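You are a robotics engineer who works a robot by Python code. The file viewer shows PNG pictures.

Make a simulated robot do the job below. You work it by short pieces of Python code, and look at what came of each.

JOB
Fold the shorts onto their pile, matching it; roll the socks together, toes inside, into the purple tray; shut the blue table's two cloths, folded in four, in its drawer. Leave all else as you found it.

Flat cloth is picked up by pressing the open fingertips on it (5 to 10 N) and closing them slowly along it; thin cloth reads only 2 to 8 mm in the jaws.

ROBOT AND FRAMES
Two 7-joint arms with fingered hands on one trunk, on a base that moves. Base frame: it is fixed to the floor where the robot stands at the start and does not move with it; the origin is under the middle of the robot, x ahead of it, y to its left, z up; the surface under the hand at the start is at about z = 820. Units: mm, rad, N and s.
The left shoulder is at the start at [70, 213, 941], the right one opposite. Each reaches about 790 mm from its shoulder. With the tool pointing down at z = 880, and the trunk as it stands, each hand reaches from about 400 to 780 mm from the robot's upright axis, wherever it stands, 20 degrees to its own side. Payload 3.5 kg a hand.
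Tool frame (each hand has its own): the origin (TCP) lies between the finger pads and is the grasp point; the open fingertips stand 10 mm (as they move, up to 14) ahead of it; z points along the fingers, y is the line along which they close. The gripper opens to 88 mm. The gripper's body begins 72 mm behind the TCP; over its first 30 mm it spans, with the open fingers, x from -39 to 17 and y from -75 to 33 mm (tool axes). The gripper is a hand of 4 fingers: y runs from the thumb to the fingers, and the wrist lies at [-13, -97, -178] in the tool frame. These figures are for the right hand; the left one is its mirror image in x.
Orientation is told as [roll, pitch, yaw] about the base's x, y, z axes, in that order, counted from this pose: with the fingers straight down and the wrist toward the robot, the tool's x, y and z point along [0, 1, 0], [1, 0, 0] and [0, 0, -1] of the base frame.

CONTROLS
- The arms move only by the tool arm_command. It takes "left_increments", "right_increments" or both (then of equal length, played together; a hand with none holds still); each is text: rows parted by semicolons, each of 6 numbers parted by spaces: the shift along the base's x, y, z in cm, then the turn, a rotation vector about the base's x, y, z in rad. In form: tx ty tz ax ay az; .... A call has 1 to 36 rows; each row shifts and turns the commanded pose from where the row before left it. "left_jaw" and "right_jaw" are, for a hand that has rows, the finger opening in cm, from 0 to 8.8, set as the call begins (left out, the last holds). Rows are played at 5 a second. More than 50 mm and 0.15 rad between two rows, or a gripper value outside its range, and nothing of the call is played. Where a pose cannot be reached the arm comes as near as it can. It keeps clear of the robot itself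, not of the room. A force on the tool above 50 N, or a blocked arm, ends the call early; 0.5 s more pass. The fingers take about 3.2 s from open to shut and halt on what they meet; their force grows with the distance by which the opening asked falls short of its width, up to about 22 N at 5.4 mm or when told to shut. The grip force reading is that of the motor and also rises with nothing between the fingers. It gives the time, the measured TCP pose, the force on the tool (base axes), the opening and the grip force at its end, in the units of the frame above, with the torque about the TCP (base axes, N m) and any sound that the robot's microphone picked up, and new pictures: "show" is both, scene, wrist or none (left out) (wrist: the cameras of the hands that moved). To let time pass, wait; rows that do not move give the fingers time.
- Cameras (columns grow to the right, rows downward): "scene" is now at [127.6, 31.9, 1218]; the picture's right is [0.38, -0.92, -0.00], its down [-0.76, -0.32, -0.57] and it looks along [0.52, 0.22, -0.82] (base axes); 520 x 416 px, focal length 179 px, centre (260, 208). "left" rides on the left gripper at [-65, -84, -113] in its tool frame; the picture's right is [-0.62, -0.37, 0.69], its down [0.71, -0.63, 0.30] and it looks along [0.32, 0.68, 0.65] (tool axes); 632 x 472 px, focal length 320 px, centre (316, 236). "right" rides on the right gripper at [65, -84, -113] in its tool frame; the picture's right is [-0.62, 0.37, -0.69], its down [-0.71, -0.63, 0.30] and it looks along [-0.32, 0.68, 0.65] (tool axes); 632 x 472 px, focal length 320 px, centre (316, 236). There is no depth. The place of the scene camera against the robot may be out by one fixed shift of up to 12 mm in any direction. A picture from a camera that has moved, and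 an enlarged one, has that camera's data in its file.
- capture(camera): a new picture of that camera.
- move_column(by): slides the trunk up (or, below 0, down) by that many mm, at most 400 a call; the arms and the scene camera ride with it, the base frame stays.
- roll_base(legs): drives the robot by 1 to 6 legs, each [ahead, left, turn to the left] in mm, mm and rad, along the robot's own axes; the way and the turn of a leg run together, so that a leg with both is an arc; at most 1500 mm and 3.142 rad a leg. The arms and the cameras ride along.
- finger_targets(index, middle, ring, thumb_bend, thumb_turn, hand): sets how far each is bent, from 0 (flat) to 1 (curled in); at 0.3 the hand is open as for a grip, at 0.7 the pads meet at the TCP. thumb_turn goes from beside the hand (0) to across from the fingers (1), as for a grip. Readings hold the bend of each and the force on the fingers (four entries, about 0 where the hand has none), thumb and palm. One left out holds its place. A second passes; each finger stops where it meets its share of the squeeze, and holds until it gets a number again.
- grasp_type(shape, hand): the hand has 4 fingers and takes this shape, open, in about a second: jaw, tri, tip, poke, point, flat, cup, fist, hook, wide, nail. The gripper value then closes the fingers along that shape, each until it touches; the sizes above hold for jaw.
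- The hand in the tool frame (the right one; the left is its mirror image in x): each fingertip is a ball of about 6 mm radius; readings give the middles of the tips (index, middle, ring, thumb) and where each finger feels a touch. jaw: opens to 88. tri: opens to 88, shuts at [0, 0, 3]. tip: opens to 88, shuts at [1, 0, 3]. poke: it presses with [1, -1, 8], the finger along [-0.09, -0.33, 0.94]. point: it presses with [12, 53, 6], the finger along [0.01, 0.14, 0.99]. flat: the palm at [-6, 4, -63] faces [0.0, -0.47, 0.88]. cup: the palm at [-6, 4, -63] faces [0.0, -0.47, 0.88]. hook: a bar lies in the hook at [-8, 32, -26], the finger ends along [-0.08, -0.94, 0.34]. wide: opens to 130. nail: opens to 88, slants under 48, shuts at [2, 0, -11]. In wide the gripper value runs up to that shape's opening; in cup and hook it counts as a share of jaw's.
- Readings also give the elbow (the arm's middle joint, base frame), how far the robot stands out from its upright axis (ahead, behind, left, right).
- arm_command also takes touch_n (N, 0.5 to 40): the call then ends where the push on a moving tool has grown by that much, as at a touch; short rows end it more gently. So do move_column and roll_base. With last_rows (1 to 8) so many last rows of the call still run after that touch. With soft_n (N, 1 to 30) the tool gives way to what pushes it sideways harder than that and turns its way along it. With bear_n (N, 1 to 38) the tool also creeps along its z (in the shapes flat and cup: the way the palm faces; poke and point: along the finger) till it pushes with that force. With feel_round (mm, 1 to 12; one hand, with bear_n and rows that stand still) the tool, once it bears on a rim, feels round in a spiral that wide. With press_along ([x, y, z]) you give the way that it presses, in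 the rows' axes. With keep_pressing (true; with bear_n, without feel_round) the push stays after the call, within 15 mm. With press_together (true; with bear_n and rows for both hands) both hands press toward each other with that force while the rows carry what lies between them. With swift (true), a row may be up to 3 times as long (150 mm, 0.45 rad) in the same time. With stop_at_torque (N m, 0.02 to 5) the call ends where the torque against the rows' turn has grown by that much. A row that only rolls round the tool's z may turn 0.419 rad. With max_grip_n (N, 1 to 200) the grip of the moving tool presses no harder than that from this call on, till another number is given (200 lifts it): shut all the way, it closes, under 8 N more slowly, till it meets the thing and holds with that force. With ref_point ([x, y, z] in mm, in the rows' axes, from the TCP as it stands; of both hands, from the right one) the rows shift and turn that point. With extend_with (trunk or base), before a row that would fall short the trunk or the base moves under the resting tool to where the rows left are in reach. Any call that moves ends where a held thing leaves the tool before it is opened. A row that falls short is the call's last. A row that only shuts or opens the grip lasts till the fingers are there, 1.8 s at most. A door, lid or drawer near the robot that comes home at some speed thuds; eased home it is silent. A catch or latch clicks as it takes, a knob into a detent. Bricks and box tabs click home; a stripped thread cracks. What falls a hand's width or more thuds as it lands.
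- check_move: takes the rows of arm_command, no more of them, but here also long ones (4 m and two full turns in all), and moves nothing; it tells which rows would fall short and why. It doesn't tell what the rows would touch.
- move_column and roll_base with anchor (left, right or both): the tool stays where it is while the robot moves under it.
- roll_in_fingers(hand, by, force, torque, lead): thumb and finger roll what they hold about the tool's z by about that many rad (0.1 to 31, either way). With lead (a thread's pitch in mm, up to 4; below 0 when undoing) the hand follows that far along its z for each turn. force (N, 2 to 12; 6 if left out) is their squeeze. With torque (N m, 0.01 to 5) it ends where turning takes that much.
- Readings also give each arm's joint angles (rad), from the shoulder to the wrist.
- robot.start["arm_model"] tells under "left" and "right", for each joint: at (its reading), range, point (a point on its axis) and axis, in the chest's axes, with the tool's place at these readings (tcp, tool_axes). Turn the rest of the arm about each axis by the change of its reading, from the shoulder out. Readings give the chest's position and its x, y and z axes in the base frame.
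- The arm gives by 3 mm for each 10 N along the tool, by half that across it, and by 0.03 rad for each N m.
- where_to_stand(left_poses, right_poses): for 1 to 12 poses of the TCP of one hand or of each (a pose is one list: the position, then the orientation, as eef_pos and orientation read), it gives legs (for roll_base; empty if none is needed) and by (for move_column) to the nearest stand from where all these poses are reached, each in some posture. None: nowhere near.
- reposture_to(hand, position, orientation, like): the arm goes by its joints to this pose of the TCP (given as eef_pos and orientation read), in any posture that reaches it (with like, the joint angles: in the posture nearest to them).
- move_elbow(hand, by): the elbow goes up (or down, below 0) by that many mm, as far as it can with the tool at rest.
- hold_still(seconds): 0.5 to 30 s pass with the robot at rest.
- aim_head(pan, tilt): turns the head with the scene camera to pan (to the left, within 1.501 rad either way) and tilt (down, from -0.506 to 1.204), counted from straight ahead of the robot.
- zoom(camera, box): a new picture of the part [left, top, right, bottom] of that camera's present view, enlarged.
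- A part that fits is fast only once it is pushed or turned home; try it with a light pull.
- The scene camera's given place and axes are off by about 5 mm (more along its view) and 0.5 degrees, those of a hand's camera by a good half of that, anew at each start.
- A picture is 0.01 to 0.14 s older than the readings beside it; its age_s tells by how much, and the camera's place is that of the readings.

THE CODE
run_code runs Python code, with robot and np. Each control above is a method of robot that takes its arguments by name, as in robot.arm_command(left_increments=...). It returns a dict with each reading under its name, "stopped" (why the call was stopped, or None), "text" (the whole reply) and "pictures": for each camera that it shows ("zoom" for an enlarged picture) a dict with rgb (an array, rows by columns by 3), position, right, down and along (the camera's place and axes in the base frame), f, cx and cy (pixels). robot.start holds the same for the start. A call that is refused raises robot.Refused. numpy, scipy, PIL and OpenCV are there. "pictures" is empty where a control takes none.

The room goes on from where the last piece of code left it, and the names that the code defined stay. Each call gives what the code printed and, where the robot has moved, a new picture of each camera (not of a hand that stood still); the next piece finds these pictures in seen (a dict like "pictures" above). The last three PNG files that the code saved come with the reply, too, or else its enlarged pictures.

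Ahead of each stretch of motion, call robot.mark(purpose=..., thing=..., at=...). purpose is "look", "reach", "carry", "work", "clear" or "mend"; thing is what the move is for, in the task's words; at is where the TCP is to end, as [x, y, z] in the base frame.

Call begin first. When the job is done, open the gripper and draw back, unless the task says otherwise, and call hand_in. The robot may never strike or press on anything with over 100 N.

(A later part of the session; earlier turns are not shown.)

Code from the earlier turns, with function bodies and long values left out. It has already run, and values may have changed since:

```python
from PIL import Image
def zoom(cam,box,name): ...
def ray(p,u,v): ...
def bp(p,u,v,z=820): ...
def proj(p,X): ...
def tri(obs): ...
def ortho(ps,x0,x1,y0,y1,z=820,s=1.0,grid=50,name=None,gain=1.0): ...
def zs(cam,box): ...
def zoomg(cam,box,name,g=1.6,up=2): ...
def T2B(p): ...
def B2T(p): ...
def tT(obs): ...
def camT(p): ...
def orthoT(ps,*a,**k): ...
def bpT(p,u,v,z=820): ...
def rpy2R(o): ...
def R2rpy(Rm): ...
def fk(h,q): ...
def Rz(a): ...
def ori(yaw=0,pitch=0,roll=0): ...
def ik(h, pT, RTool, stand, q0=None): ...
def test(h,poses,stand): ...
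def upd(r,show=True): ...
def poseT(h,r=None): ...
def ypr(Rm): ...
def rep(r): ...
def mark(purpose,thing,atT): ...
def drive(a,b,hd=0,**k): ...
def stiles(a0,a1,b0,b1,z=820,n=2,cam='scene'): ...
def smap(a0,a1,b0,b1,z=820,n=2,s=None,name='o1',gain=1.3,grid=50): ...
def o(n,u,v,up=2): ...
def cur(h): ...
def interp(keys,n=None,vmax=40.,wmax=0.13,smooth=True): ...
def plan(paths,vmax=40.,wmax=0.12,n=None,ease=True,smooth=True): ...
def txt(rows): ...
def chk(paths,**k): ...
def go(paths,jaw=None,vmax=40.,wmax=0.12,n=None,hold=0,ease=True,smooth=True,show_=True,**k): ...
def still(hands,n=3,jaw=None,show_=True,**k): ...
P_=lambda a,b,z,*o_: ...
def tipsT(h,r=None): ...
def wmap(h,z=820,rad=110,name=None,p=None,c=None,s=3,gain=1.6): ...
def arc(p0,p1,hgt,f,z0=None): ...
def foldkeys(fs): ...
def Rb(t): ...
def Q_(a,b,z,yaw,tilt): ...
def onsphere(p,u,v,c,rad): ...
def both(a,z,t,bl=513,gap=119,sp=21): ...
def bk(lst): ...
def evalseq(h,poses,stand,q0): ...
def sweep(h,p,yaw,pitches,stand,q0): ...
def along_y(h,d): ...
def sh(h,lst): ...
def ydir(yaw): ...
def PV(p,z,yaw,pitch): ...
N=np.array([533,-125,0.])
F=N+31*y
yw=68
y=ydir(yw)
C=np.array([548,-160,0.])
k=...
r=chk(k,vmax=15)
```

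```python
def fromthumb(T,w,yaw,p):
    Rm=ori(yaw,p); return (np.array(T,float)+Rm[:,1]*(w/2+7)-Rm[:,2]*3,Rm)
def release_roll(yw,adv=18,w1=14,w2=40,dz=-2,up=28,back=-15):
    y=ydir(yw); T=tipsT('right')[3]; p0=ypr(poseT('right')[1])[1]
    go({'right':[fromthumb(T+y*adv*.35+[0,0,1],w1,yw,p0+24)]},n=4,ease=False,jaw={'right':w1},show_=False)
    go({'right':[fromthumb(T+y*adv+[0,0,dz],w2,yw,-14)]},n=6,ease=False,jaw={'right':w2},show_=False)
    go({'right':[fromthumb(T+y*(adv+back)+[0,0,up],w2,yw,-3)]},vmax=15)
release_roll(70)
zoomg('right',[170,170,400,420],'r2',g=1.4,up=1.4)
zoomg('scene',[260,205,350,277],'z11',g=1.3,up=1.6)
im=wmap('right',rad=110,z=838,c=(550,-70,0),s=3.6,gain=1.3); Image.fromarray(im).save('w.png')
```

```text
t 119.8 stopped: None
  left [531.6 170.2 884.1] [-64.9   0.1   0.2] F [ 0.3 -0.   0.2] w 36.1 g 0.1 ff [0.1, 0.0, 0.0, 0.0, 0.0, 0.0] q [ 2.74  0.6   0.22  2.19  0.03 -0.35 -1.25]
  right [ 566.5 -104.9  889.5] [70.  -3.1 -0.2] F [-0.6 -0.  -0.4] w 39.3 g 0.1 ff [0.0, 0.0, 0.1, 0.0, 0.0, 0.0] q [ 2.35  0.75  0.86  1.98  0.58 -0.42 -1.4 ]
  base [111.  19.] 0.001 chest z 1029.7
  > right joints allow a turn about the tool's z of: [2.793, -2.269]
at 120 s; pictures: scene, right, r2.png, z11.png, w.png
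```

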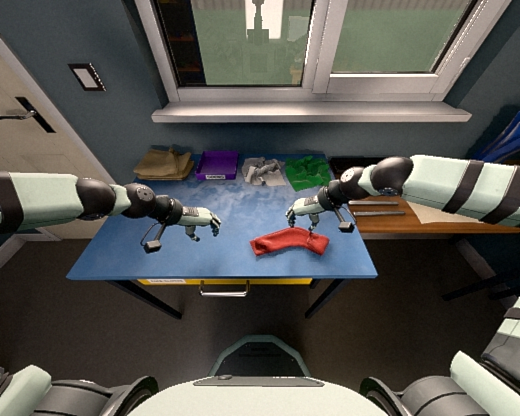

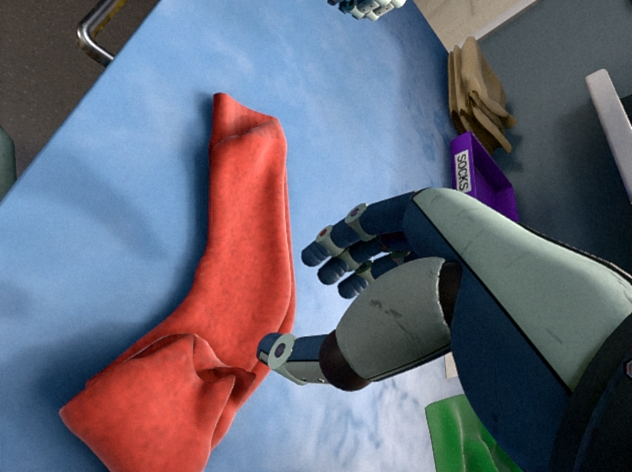

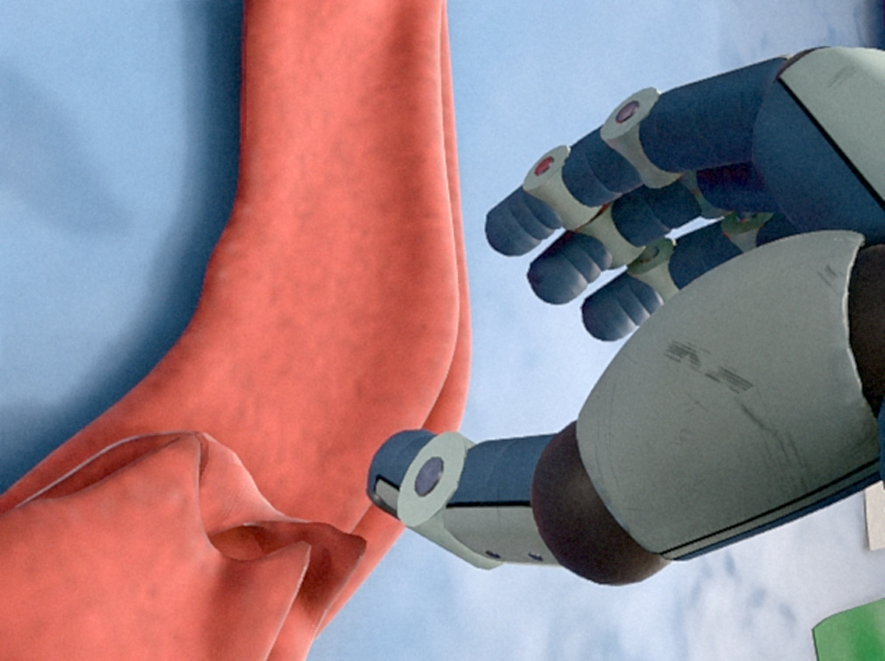

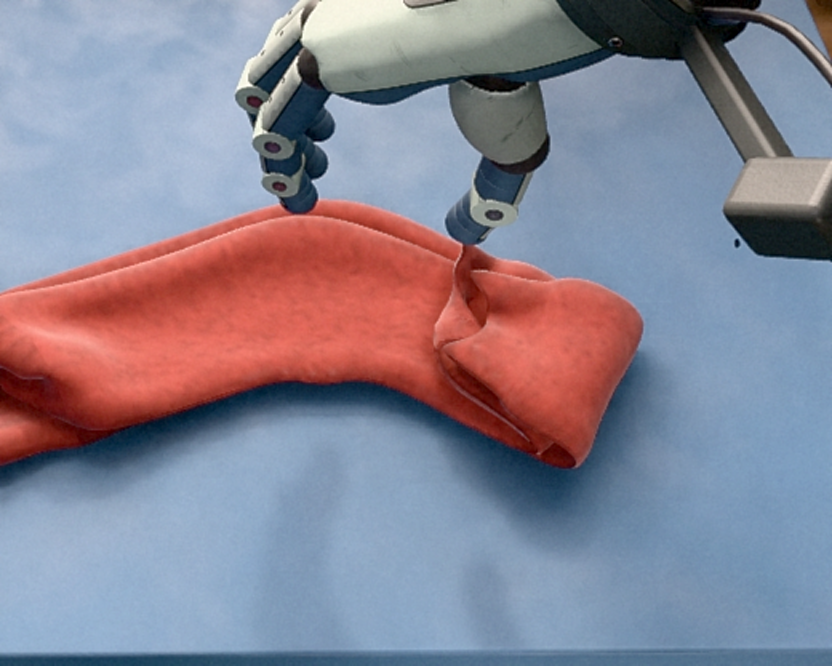

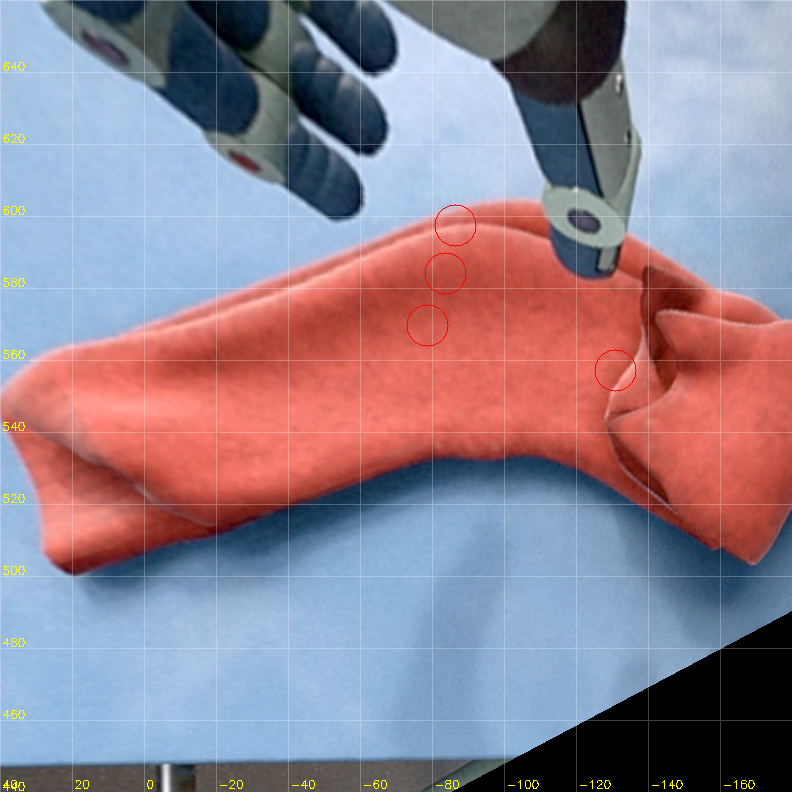

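```python
def grip_nose(N,yw,depth=31,w=31,p0=14,p1=36,z=836.5,over=875,force=10):
    y=ydir(yw); F=np.array([N[0],N[1],0.])+depth*y; d=(w/2+6)*np.cos(np.radians(p0))
    go({'right':[PV(F-(d-4)*y,over,yw,p0-8),PV(F-d*y,z+18,yw,p0),PV(F-d*y,z,yw,p0)]},jaw={'right':w},vmax=16,show_=False)
    go({'right':[PV(F-6*y,z,yw,p1)]},n=int(w/5.4+.5),ease=False,hold=2,jaw={'right':0},max_grip_n=force)
    return F-6*y
mark('mend','socks',(540,-160,837))
C=grip_nose((528,-181),63)
zoomg('right',[190,190,400,420],'r2',g=1.4,up=1.4)
zoomg('scene',[285,215,355,271],'z11',g=1.3,up=1.6)
```

```text
t 123.9 stopped: None
  left [531.1 169.3 884.3] [-65.   -0.    0.2] F [ 0.1 -0.   0.4] w 36.1 g 0.1 ff [0.1, 0.1, 0.0, 0.0, 0.0, 0.0] q [ 2.73  0.6   0.22  2.19  0.03 -0.36 -1.25]
  right [ 539.8 -159.   837.6] [63.3 36.1 -0.2] F [-2.  -0.9  5.4] w 0.0 g 10.0 ff [0.1, 0.0, 0.0, 0.0, 3.1, 0.0] q [ 2.1   1.42  0.63  2.15 -0.01 -0.37 -1.87]
  base [111.  19.] 0.001 chest z 1029.7
  > right joints allow a turn about the tool's z of: [1.047, -2.094]
at 124 s; pictures: scene, right, r2.png, z11.png
```

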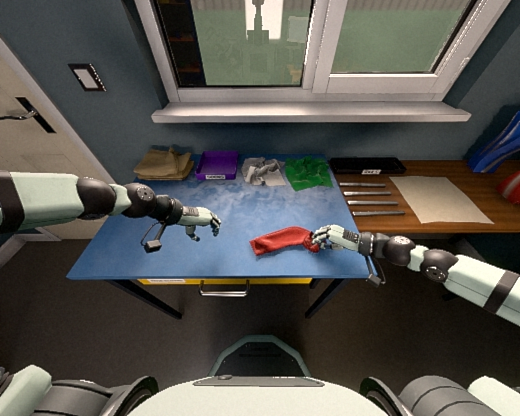

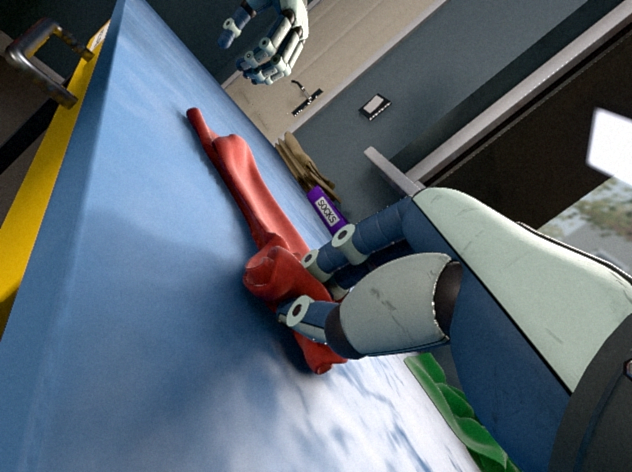

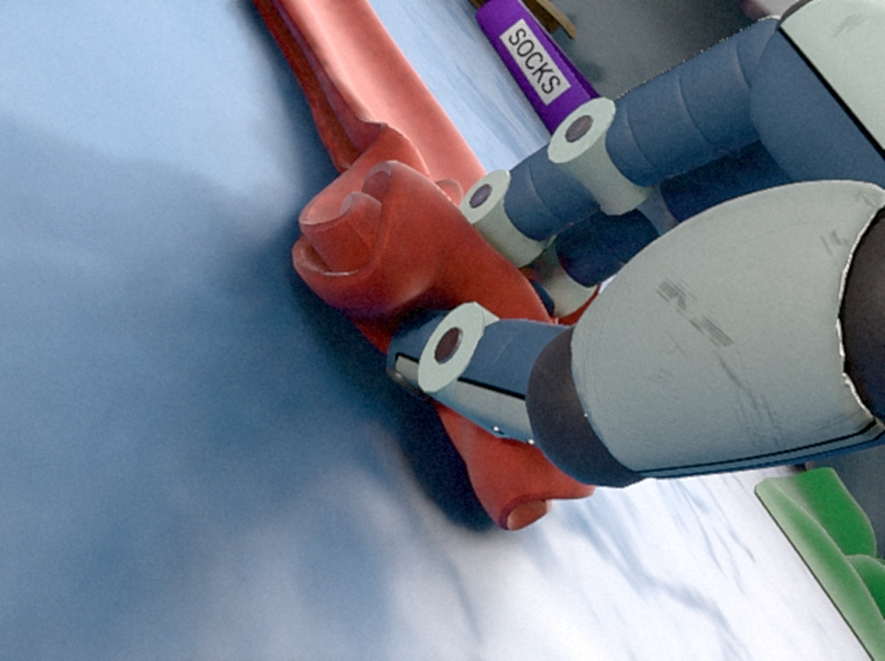

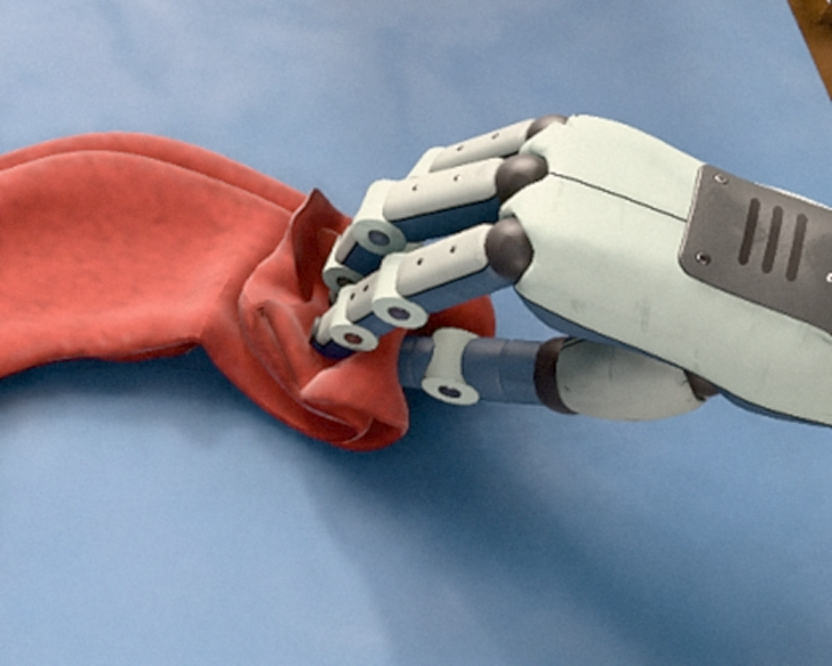

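```python
k={'right':[P_(537,-175,848,64,25),P_(541,-167,872,68,-5),P_(553,-140,877,74,-35),P_(563,-113,865,79,-50),P_(565,-105,853,80,-52)]}
r=chk(k,vmax=15)
mark('work','socks',(565,-105,853))
if 'every row' in r['text']:
    go(k,vmax=15)
    zoomg('right',[170,170,400,420],'r2',g=1.4,up=1.4)
    zoomg('scene',[255,205,345,277],'z11',g=1.3,up=1.6)
```

```text
16 rows: every row is in reach
right fingertips at the last pose, as now bent (base frame): [[569.0, -23.0, 841.0], [583.0, -25.0, 842.0], [597.0, -25.0, 851.0], [573.0, -31.0, 855.0]]
t 127.6 stopped: None
  left [531.4 170.7 884.2] [-65.    0.1   0.2] F [-0.1  0.2  0.2] w 36.1 g 0.1 ff [0.0, 0.0, 0.0, 0.1, 0.0, 0.0] q [ 2.74  0.6   0.22  2.19  0.03 -0.36 -1.25]
  right [ 565.1 -103.4  850.3] [ 80.2 -52.4   0.1] F [-0.6 -0.4  0.4] w 0.0 g 9.5 ff [0.0, 0.0, 0.0, 0.1, 0.0, 0.0] q [ 2.27 -0.09  0.72  1.55  1.01 -0.76 -1.55]
  base [111.  19.] 0.001 chest z 1029.1
  > right joints allow a turn about the tool's z of: [1.222, -0.524]
at 128 s; pictures: scene, right, r2.png, z11.png
```

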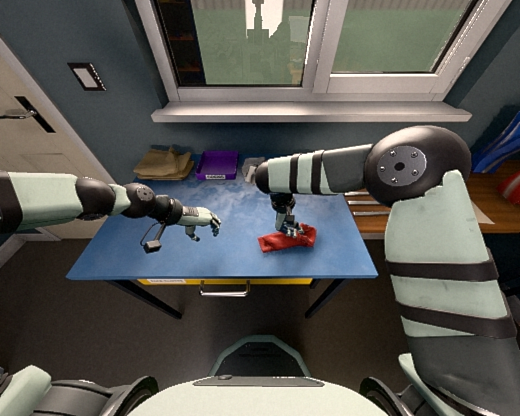

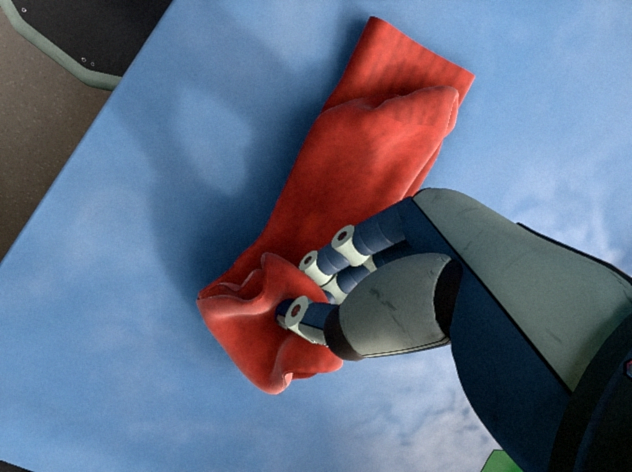

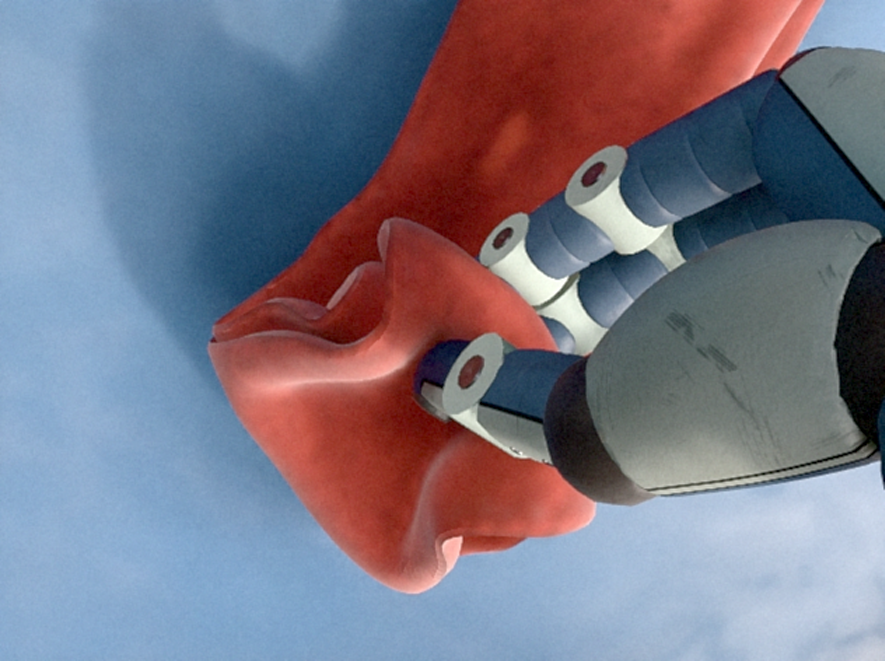

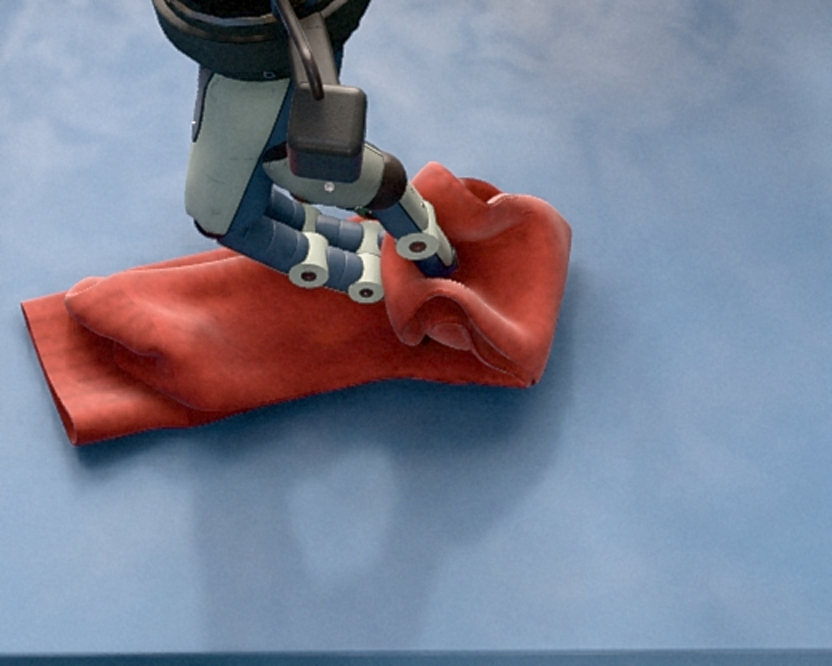

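```python
def release_fwd(yw,w=18,p2=-25,fw=24):
    y=ydir(yw); p,Rm=poseT('right'); p0=ypr(Rm)[1]
    go({'right':[PV(p+7*y,p[2]+6,yw,p0+4)]},n=5,ease=False,jaw={'right':w},show_=False)
    go({'right':[PV(p+fw*y,p[2]+16,yw,p0+12),PV(p+10*y,p[2]+45,yw+4,p2)]},vmax=15)
release_fwd(80)
zoomg('scene',[255,205,345,277],'z11',g=1.3,up=1.6)
im=wmap('right',rad=110,z=834,c=(550,-70,0),s=3.6,gain=1.3); Image.fromarray(im).save('w.png')
```

```text
t 130.6 stopped: None
  left [531.5 170.2 884.2] [-65.    0.1   0.2] F [-0.  -0.1  0.4] w 36.1 g 0.1 ff [0.0, 0.1, 0.0, 0.0, 0.0, 0.0] q [ 2.74  0.6   0.22  2.19  0.03 -0.35 -1.25]
  right [566.7 -93.7 895.5] [ 83.8 -24.7   0.1] F [-0.6 -0.3 -0.5] w 17.6 g 0.0 ff [0.1, 0.1, 0.0, 0.1, 0.1, 0.1] q [ 2.36  0.37  0.89  1.76  0.82 -0.67 -1.58]
  base [111.  19.] 0.001 chest z 1030.0
  > right joints allow a turn about the tool's z of: [1.92, -1.396]
at 131 s; pictures: scene, right, z11.png, w.png
```

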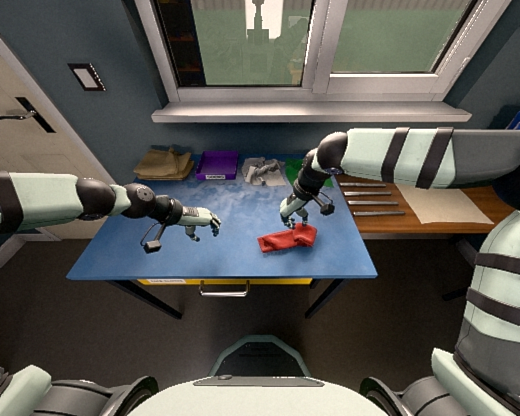

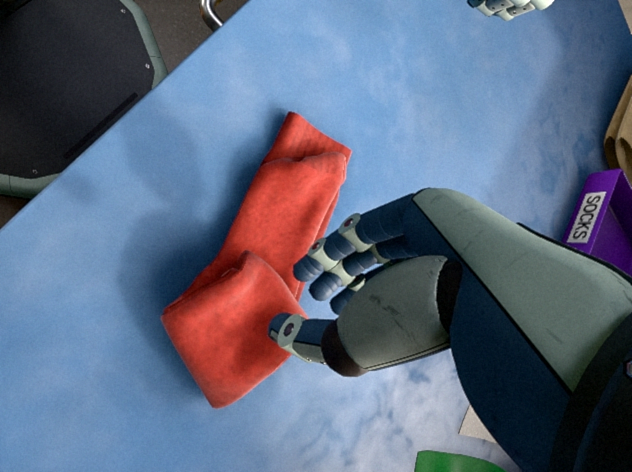

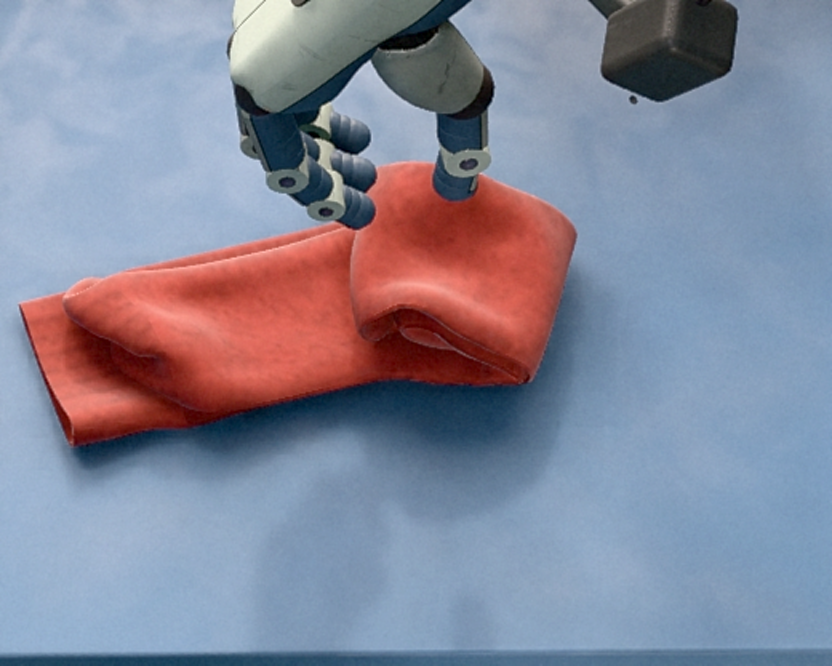

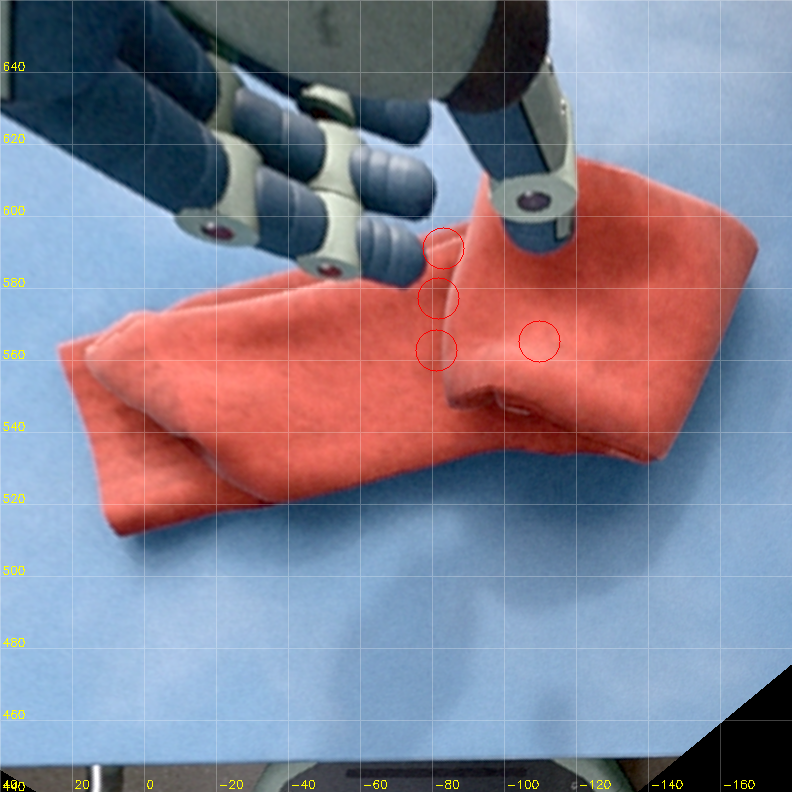

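```python
mark('reach','socks',(570,-130,837))
C=grip_nose((558,-156),72,depth=38,w=38,p0=14,p1=36,z=837.5,over=882)
zoomg('right',[190,190,400,420],'r2',g=1.4,up=1.4)
zoomg('scene',[255,205,345,277],'z11',g=1.3,up=1.6)
```

```text
t 134.8 stopped: None
  left [531.1 169.3 884.3] [-65.   -0.    0.2] F [ 0.1 -0.2  0.4] w 36.1 g 0.0 ff [0.0, 0.0, 0.0, 0.0, 0.0, 0.1] q [ 2.73  0.6   0.22  2.19  0.03 -0.36 -1.25]
  right [ 568.5 -126.3  840.4] [72.4 36.  -0.3] F [-2.  -1.9  9. ] w 4.0 g 9.9 ff [0.0, 0.1, 0.1, 0.0, 3.5, 0.0] q [ 1.89  1.2   0.85  1.97 -0.07 -0.5  -1.81]
  base [111.  19.] 0.001 chest z 1029.4
  > right joints allow a turn about the tool's z of: [5.236, -2.269]
at 135 s; pictures: scene, right, r2.png, z11.png
```

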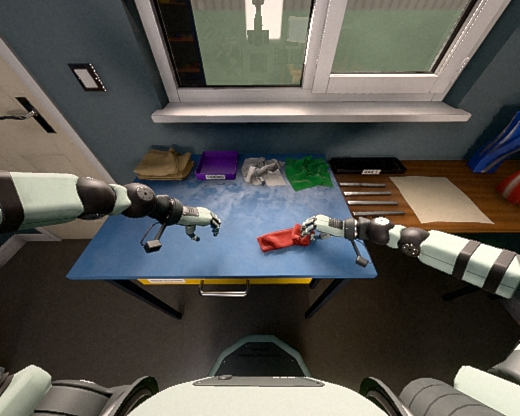

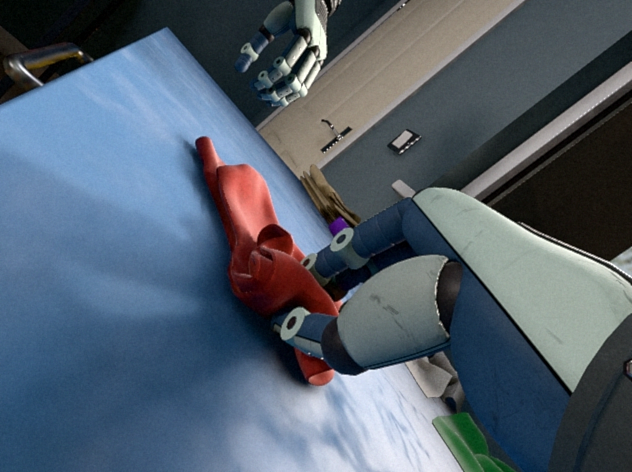

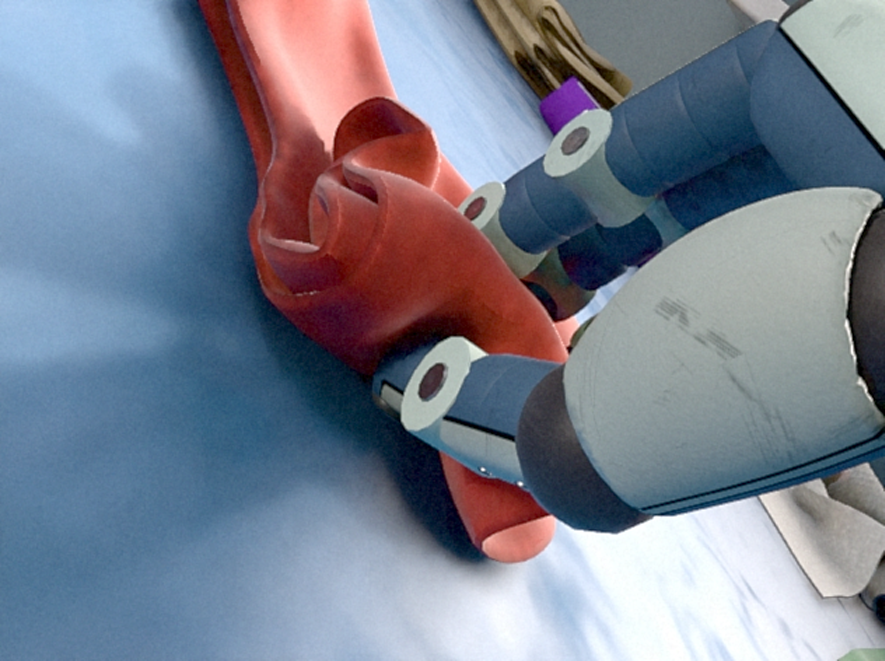

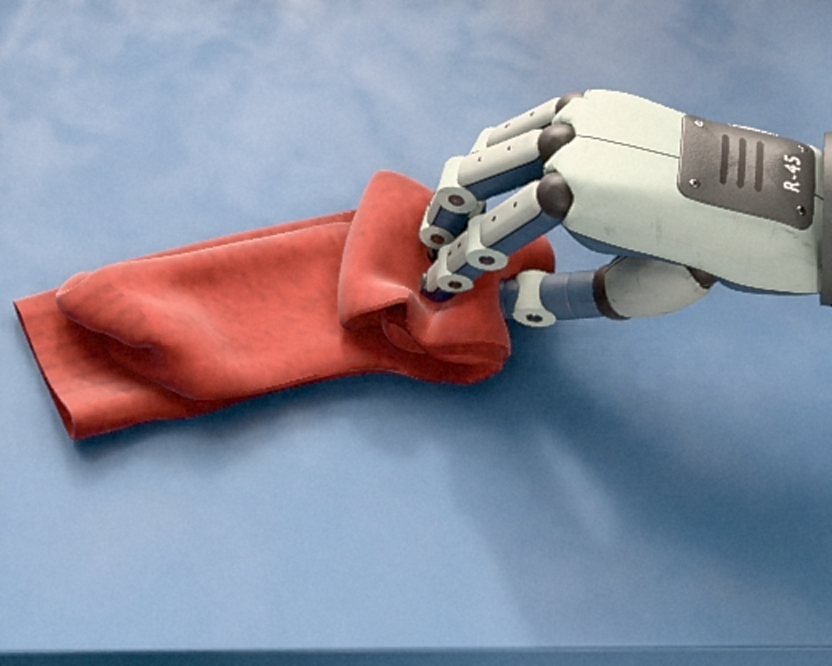

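```python
k={'right':[P_(571,-134,847,74,34),P_(583,-186,852,88,24),P_(582,-178,876,92,-5),P_(577,-152,882,96,-32),P_(571,-124,870,99,-47),P_(569,-114,856,100,-50)]}
r=chk(k,vmax=15)
mark('work','socks',(569,-114,856))
if 'every row' in r['text']:
    go(k,vmax=15)
    zoomg('right',[170,170,400,420],'r2',g=1.4,up=1.4)
    zoomg('scene',[255,200,345,272],'z11',g=1.3,up=1.6)
```

```text
18 rows: every row is in reach
right fingertips at the last pose, as now bent (base frame): [[573.0, -34.0, 845.0], [587.0, -30.0, 845.0], [602.0, -26.0, 850.0], [581.0, -42.0, 860.0]]
t 138.9 stopped: None
  left [531.3 171.  884. ] [-65.    0.1   0.2] F [-0.1  0.   0.2] w 36.1 g 0.0 ff [0.0, 0.0, 0.0, 0.1, 0.0, 0.1] q [ 2.74  0.6   0.22  2.19  0.03 -0.35 -1.25]
  right [ 568.6 -111.7  850.6] [ 99.5 -50.2   0.1] F [-0.3 -0.3  0.1] w 0.0 g 9.9 ff [0.0, 0.0, 0.0, 0.0, 0.0, 0.0] q [ 2.35 -0.04  0.7   1.71  0.87 -0.65 -1.75]
  base [111.  19.] 0.001 chest z 1029.4
  > right joints allow a turn about the tool's z of: [1.396, -0.524]
at 139 s; pictures: scene, right, r2.png, z11.png
```

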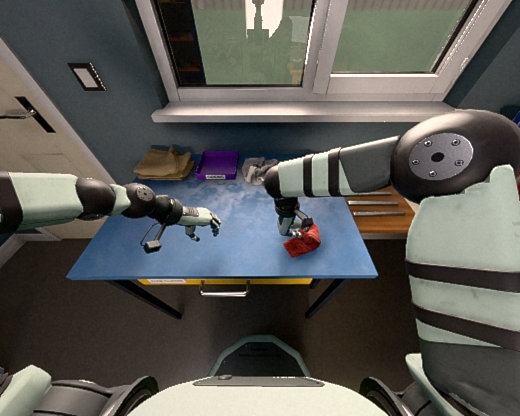

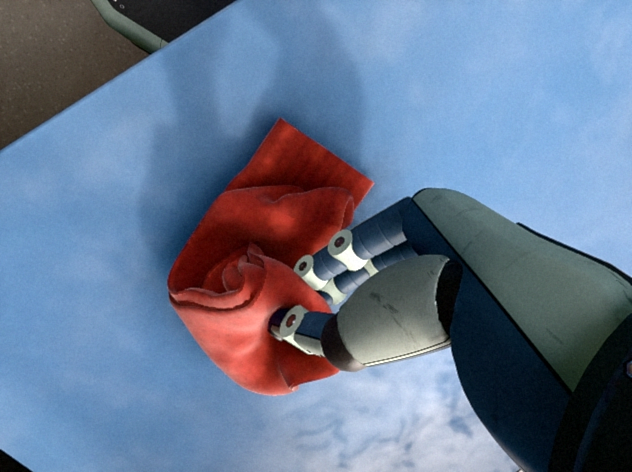

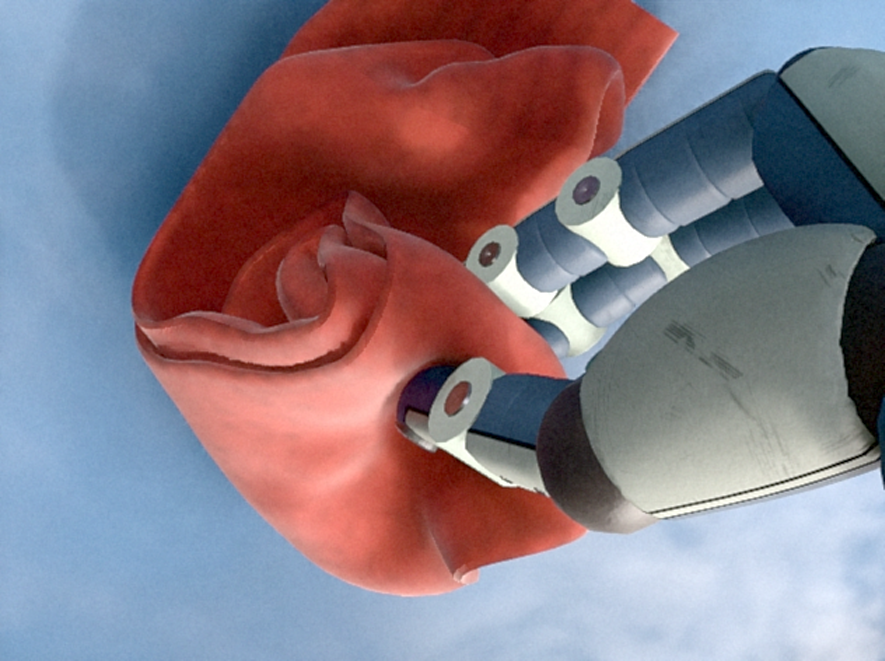

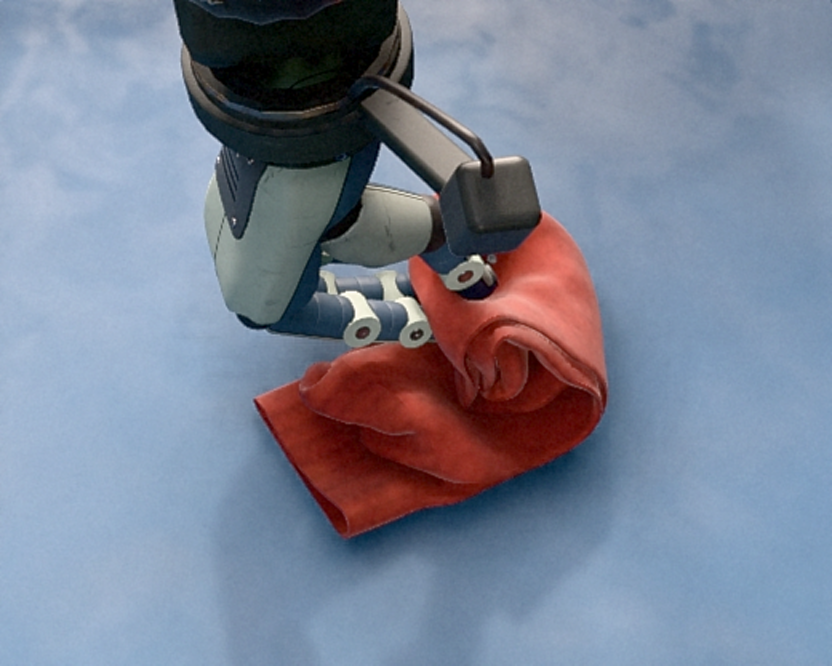

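```python
im=wmap('right',rad=90,z=828,c=(545,-110,0),s=4.4,gain=1.5); Image.fromarray(im).save('w.png')
print(tipsT('right').round())
```

```text
[[ 562. -115.  848.]
 [ 578. -112.  846.]
 [ 592. -107.  851.]
 [ 569. -124.  859.]]
at 139 s; pictures: w.png
```

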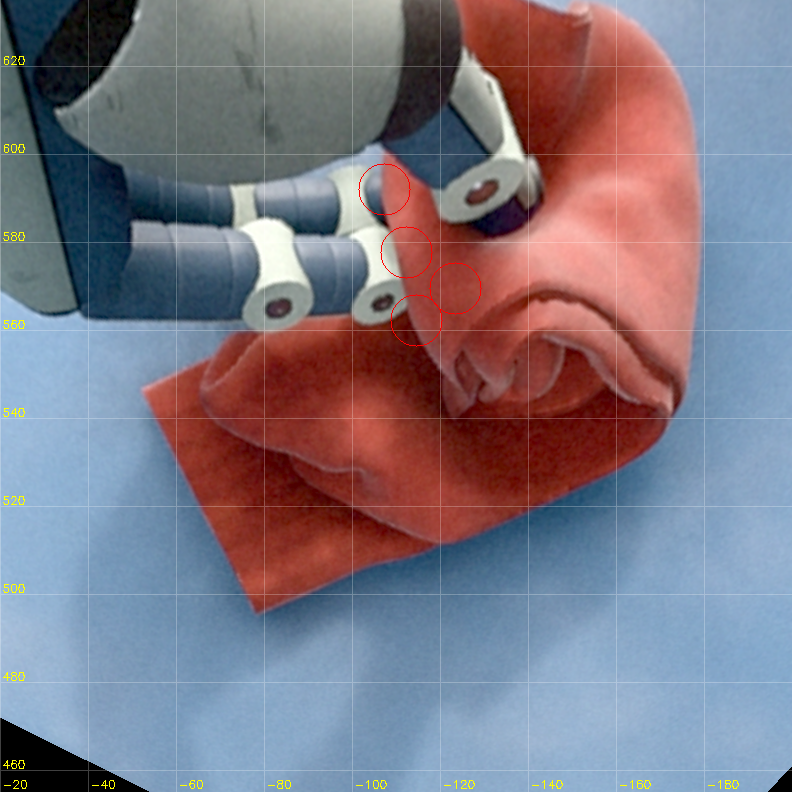

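```python
k={'right':[P_(558,-111,856,106,-49),P_(546,-108,854,112,-48)]}
r=chk({'right':k['right']+[P_(537,-86,868,112,-36)]},vmax=10)
go(k,vmax=8)
zoomg('scene',[255,200,345,272],'z11',g=1.3,up=1.6)
```

```text
6 rows: every row is in reach
right fingertips at the last pose, as now bent (base frame): [[538.0, -15.0, 865.0], [552.0, -7.0, 864.0], [564.0, -1.0, 869.0], [550.0, -24.0, 875.0]]
t 140.1 stopped: None
  left [531.2 170.8 884.1] [-65.    0.1   0.2] F [ 0.1 -0.   0.4] w 36.1 g 0.0 ff [0.0, 0.0, 0.0, 0.0, 0.0, 0.0] q [ 2.74  0.6   0.22  2.19  0.03 -0.35 -1.25]
  right [ 545.8 -108.9  854.3] [112.  -47.9  -0.2] F [-0.4 -1.1 -0.5] w 0.0 g 9.8 ff [0.0, 0.0, 0.0, 0.1, 0.0, 0.0] q [ 2.44  0.03  0.74  1.9   0.8  -0.56 -1.85]
  base [111.  19.] 0.001 chest z 1029.4
  > right joints allow a turn about the tool's z of: [1.396, -0.524]
at 140 s; pictures: scene, right, z11.png
```

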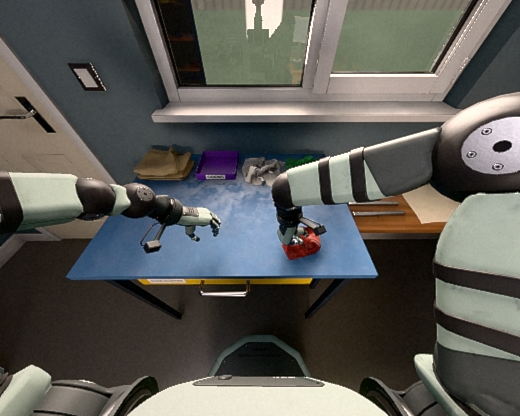

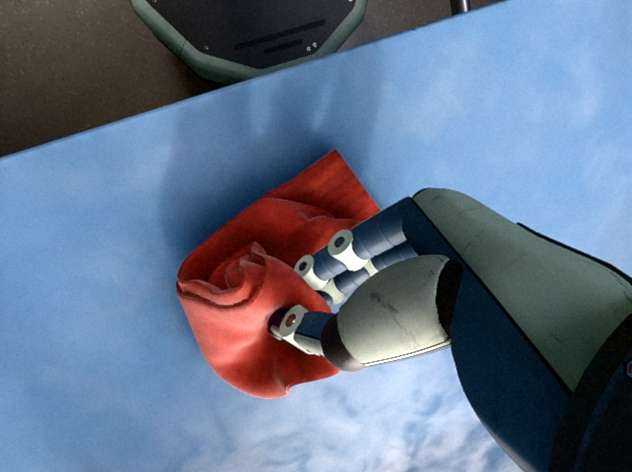

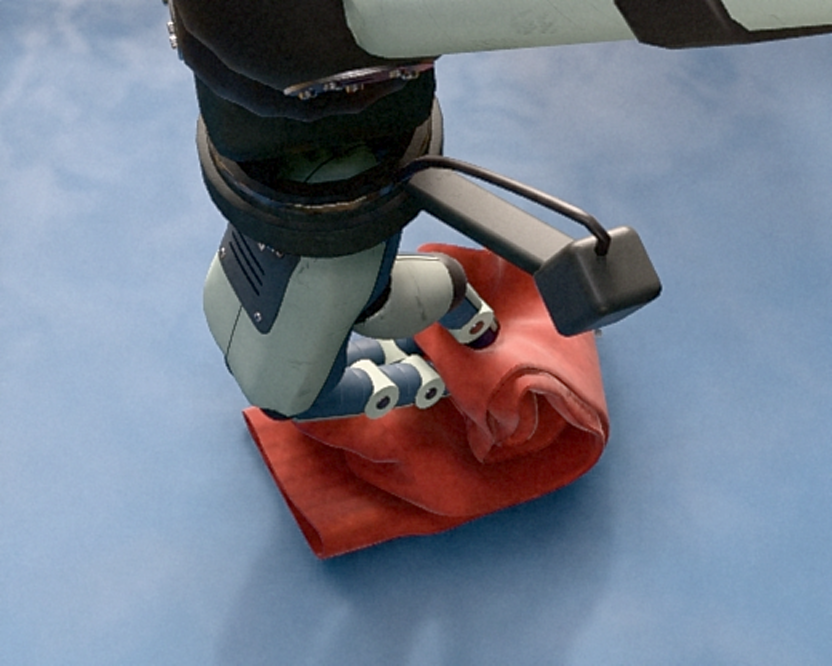

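```python
release_fwd(110,p2=-20)
zoomg('scene',[255,200,345,272],'z11',g=1.3,up=1.6)
im=wmap('right',rad=90,z=834,c=(545,-110,0),s=4.4,gain=1.5); Image.fromarray(im).save('w.png')
```

```text
t 143.2 stopped: None
  left [531.3 170.6 884. ] [-64.9   0.1   0.2] F [-0.  -0.2  0.3] w 36.1 g 0.0 ff [0.1, 0.0, 0.1, 0.0, 0.0, 0.1] q [ 2.74  0.6   0.22  2.19  0.03 -0.35 -1.25]
  right [ 542.3 -100.1  899.1] [ 1.14e+02 -2.00e+01  1.00e-01] F [-1.  -0.1 -0.4] w 17.9 g 0.0 ff [0.0, 0.1, 0.1, 0.1, 0.0, 0.0] q [ 2.46  0.39  0.75  1.84  0.62 -0.83 -2.  ]
  base [111.  19.] 0.001 chest z 1029.3
  > right joints allow a turn about the tool's z of: [2.618, -1.047]
at 143 s; pictures: scene, right, z11.png, w.png
```

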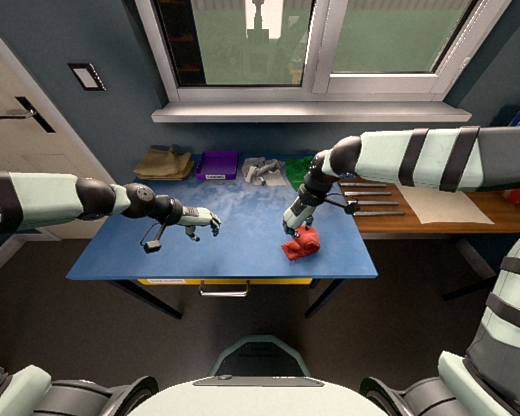

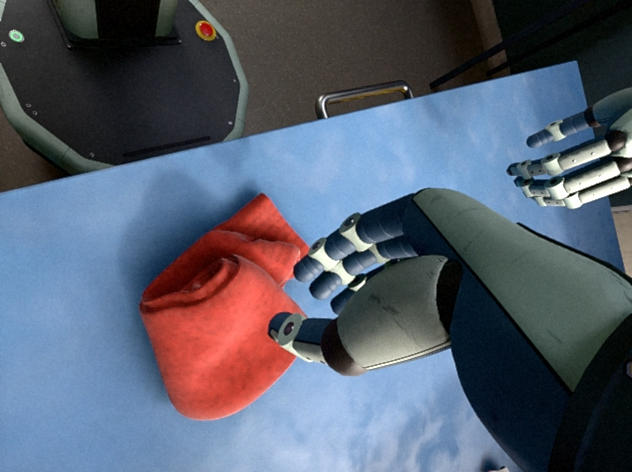

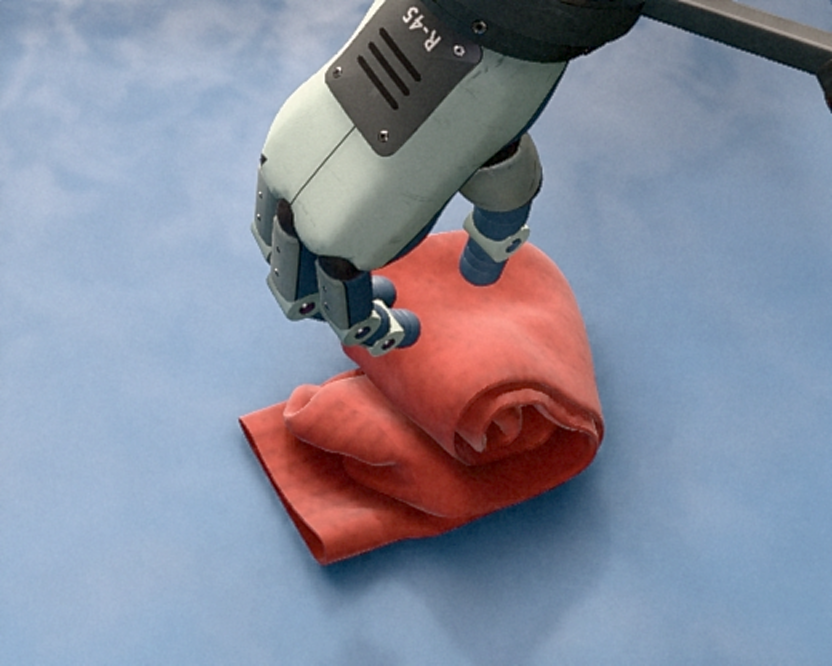

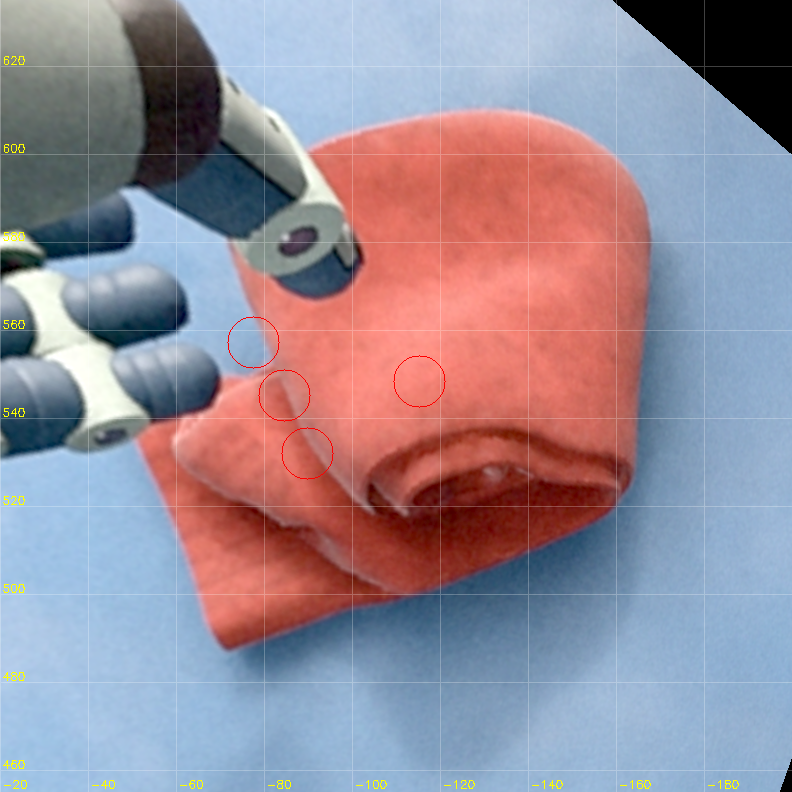

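```python
mark('reach','socks',(552,-132,838))
C=grip_nose((556,-165),97,depth=42,w=42,p0=14,p1=34,z=839,over=890)
zoomg('right',[190,190,400,420],'r2',g=1.4,up=1.4)
zoomg('scene',[255,200,345,272],'z11',g=1.3,up=1.6)
```

```text
t 148.1 stopped: None
  left [531.1 169.5 884.3] [-64.9  -0.    0.2] F [-0.2 -0.1  0.2] w 36.1 g 0.0 ff [0.0, 0.0, 0.1, 0.0, 0.0, 0.0] q [ 2.74  0.6   0.22  2.19  0.03 -0.36 -1.25]
  right [ 551.6 -131.1  840.8] [96.9 33.8 -0.4] F [-1.  -1.4  6.2] w 0.0 g 9.5 ff [0.0, 0.0, 0.1, 0.1, 0.0, 0.0] q [ 1.88  1.02  0.87  1.72  0.02 -0.98 -1.94]
  base [111.  19.] 0.001 chest z 1029.4
  > right joints allow a turn about the tool's z of: [5.76, -2.094]
at 149 s; pictures: scene, right, r2.png, z11.png
```

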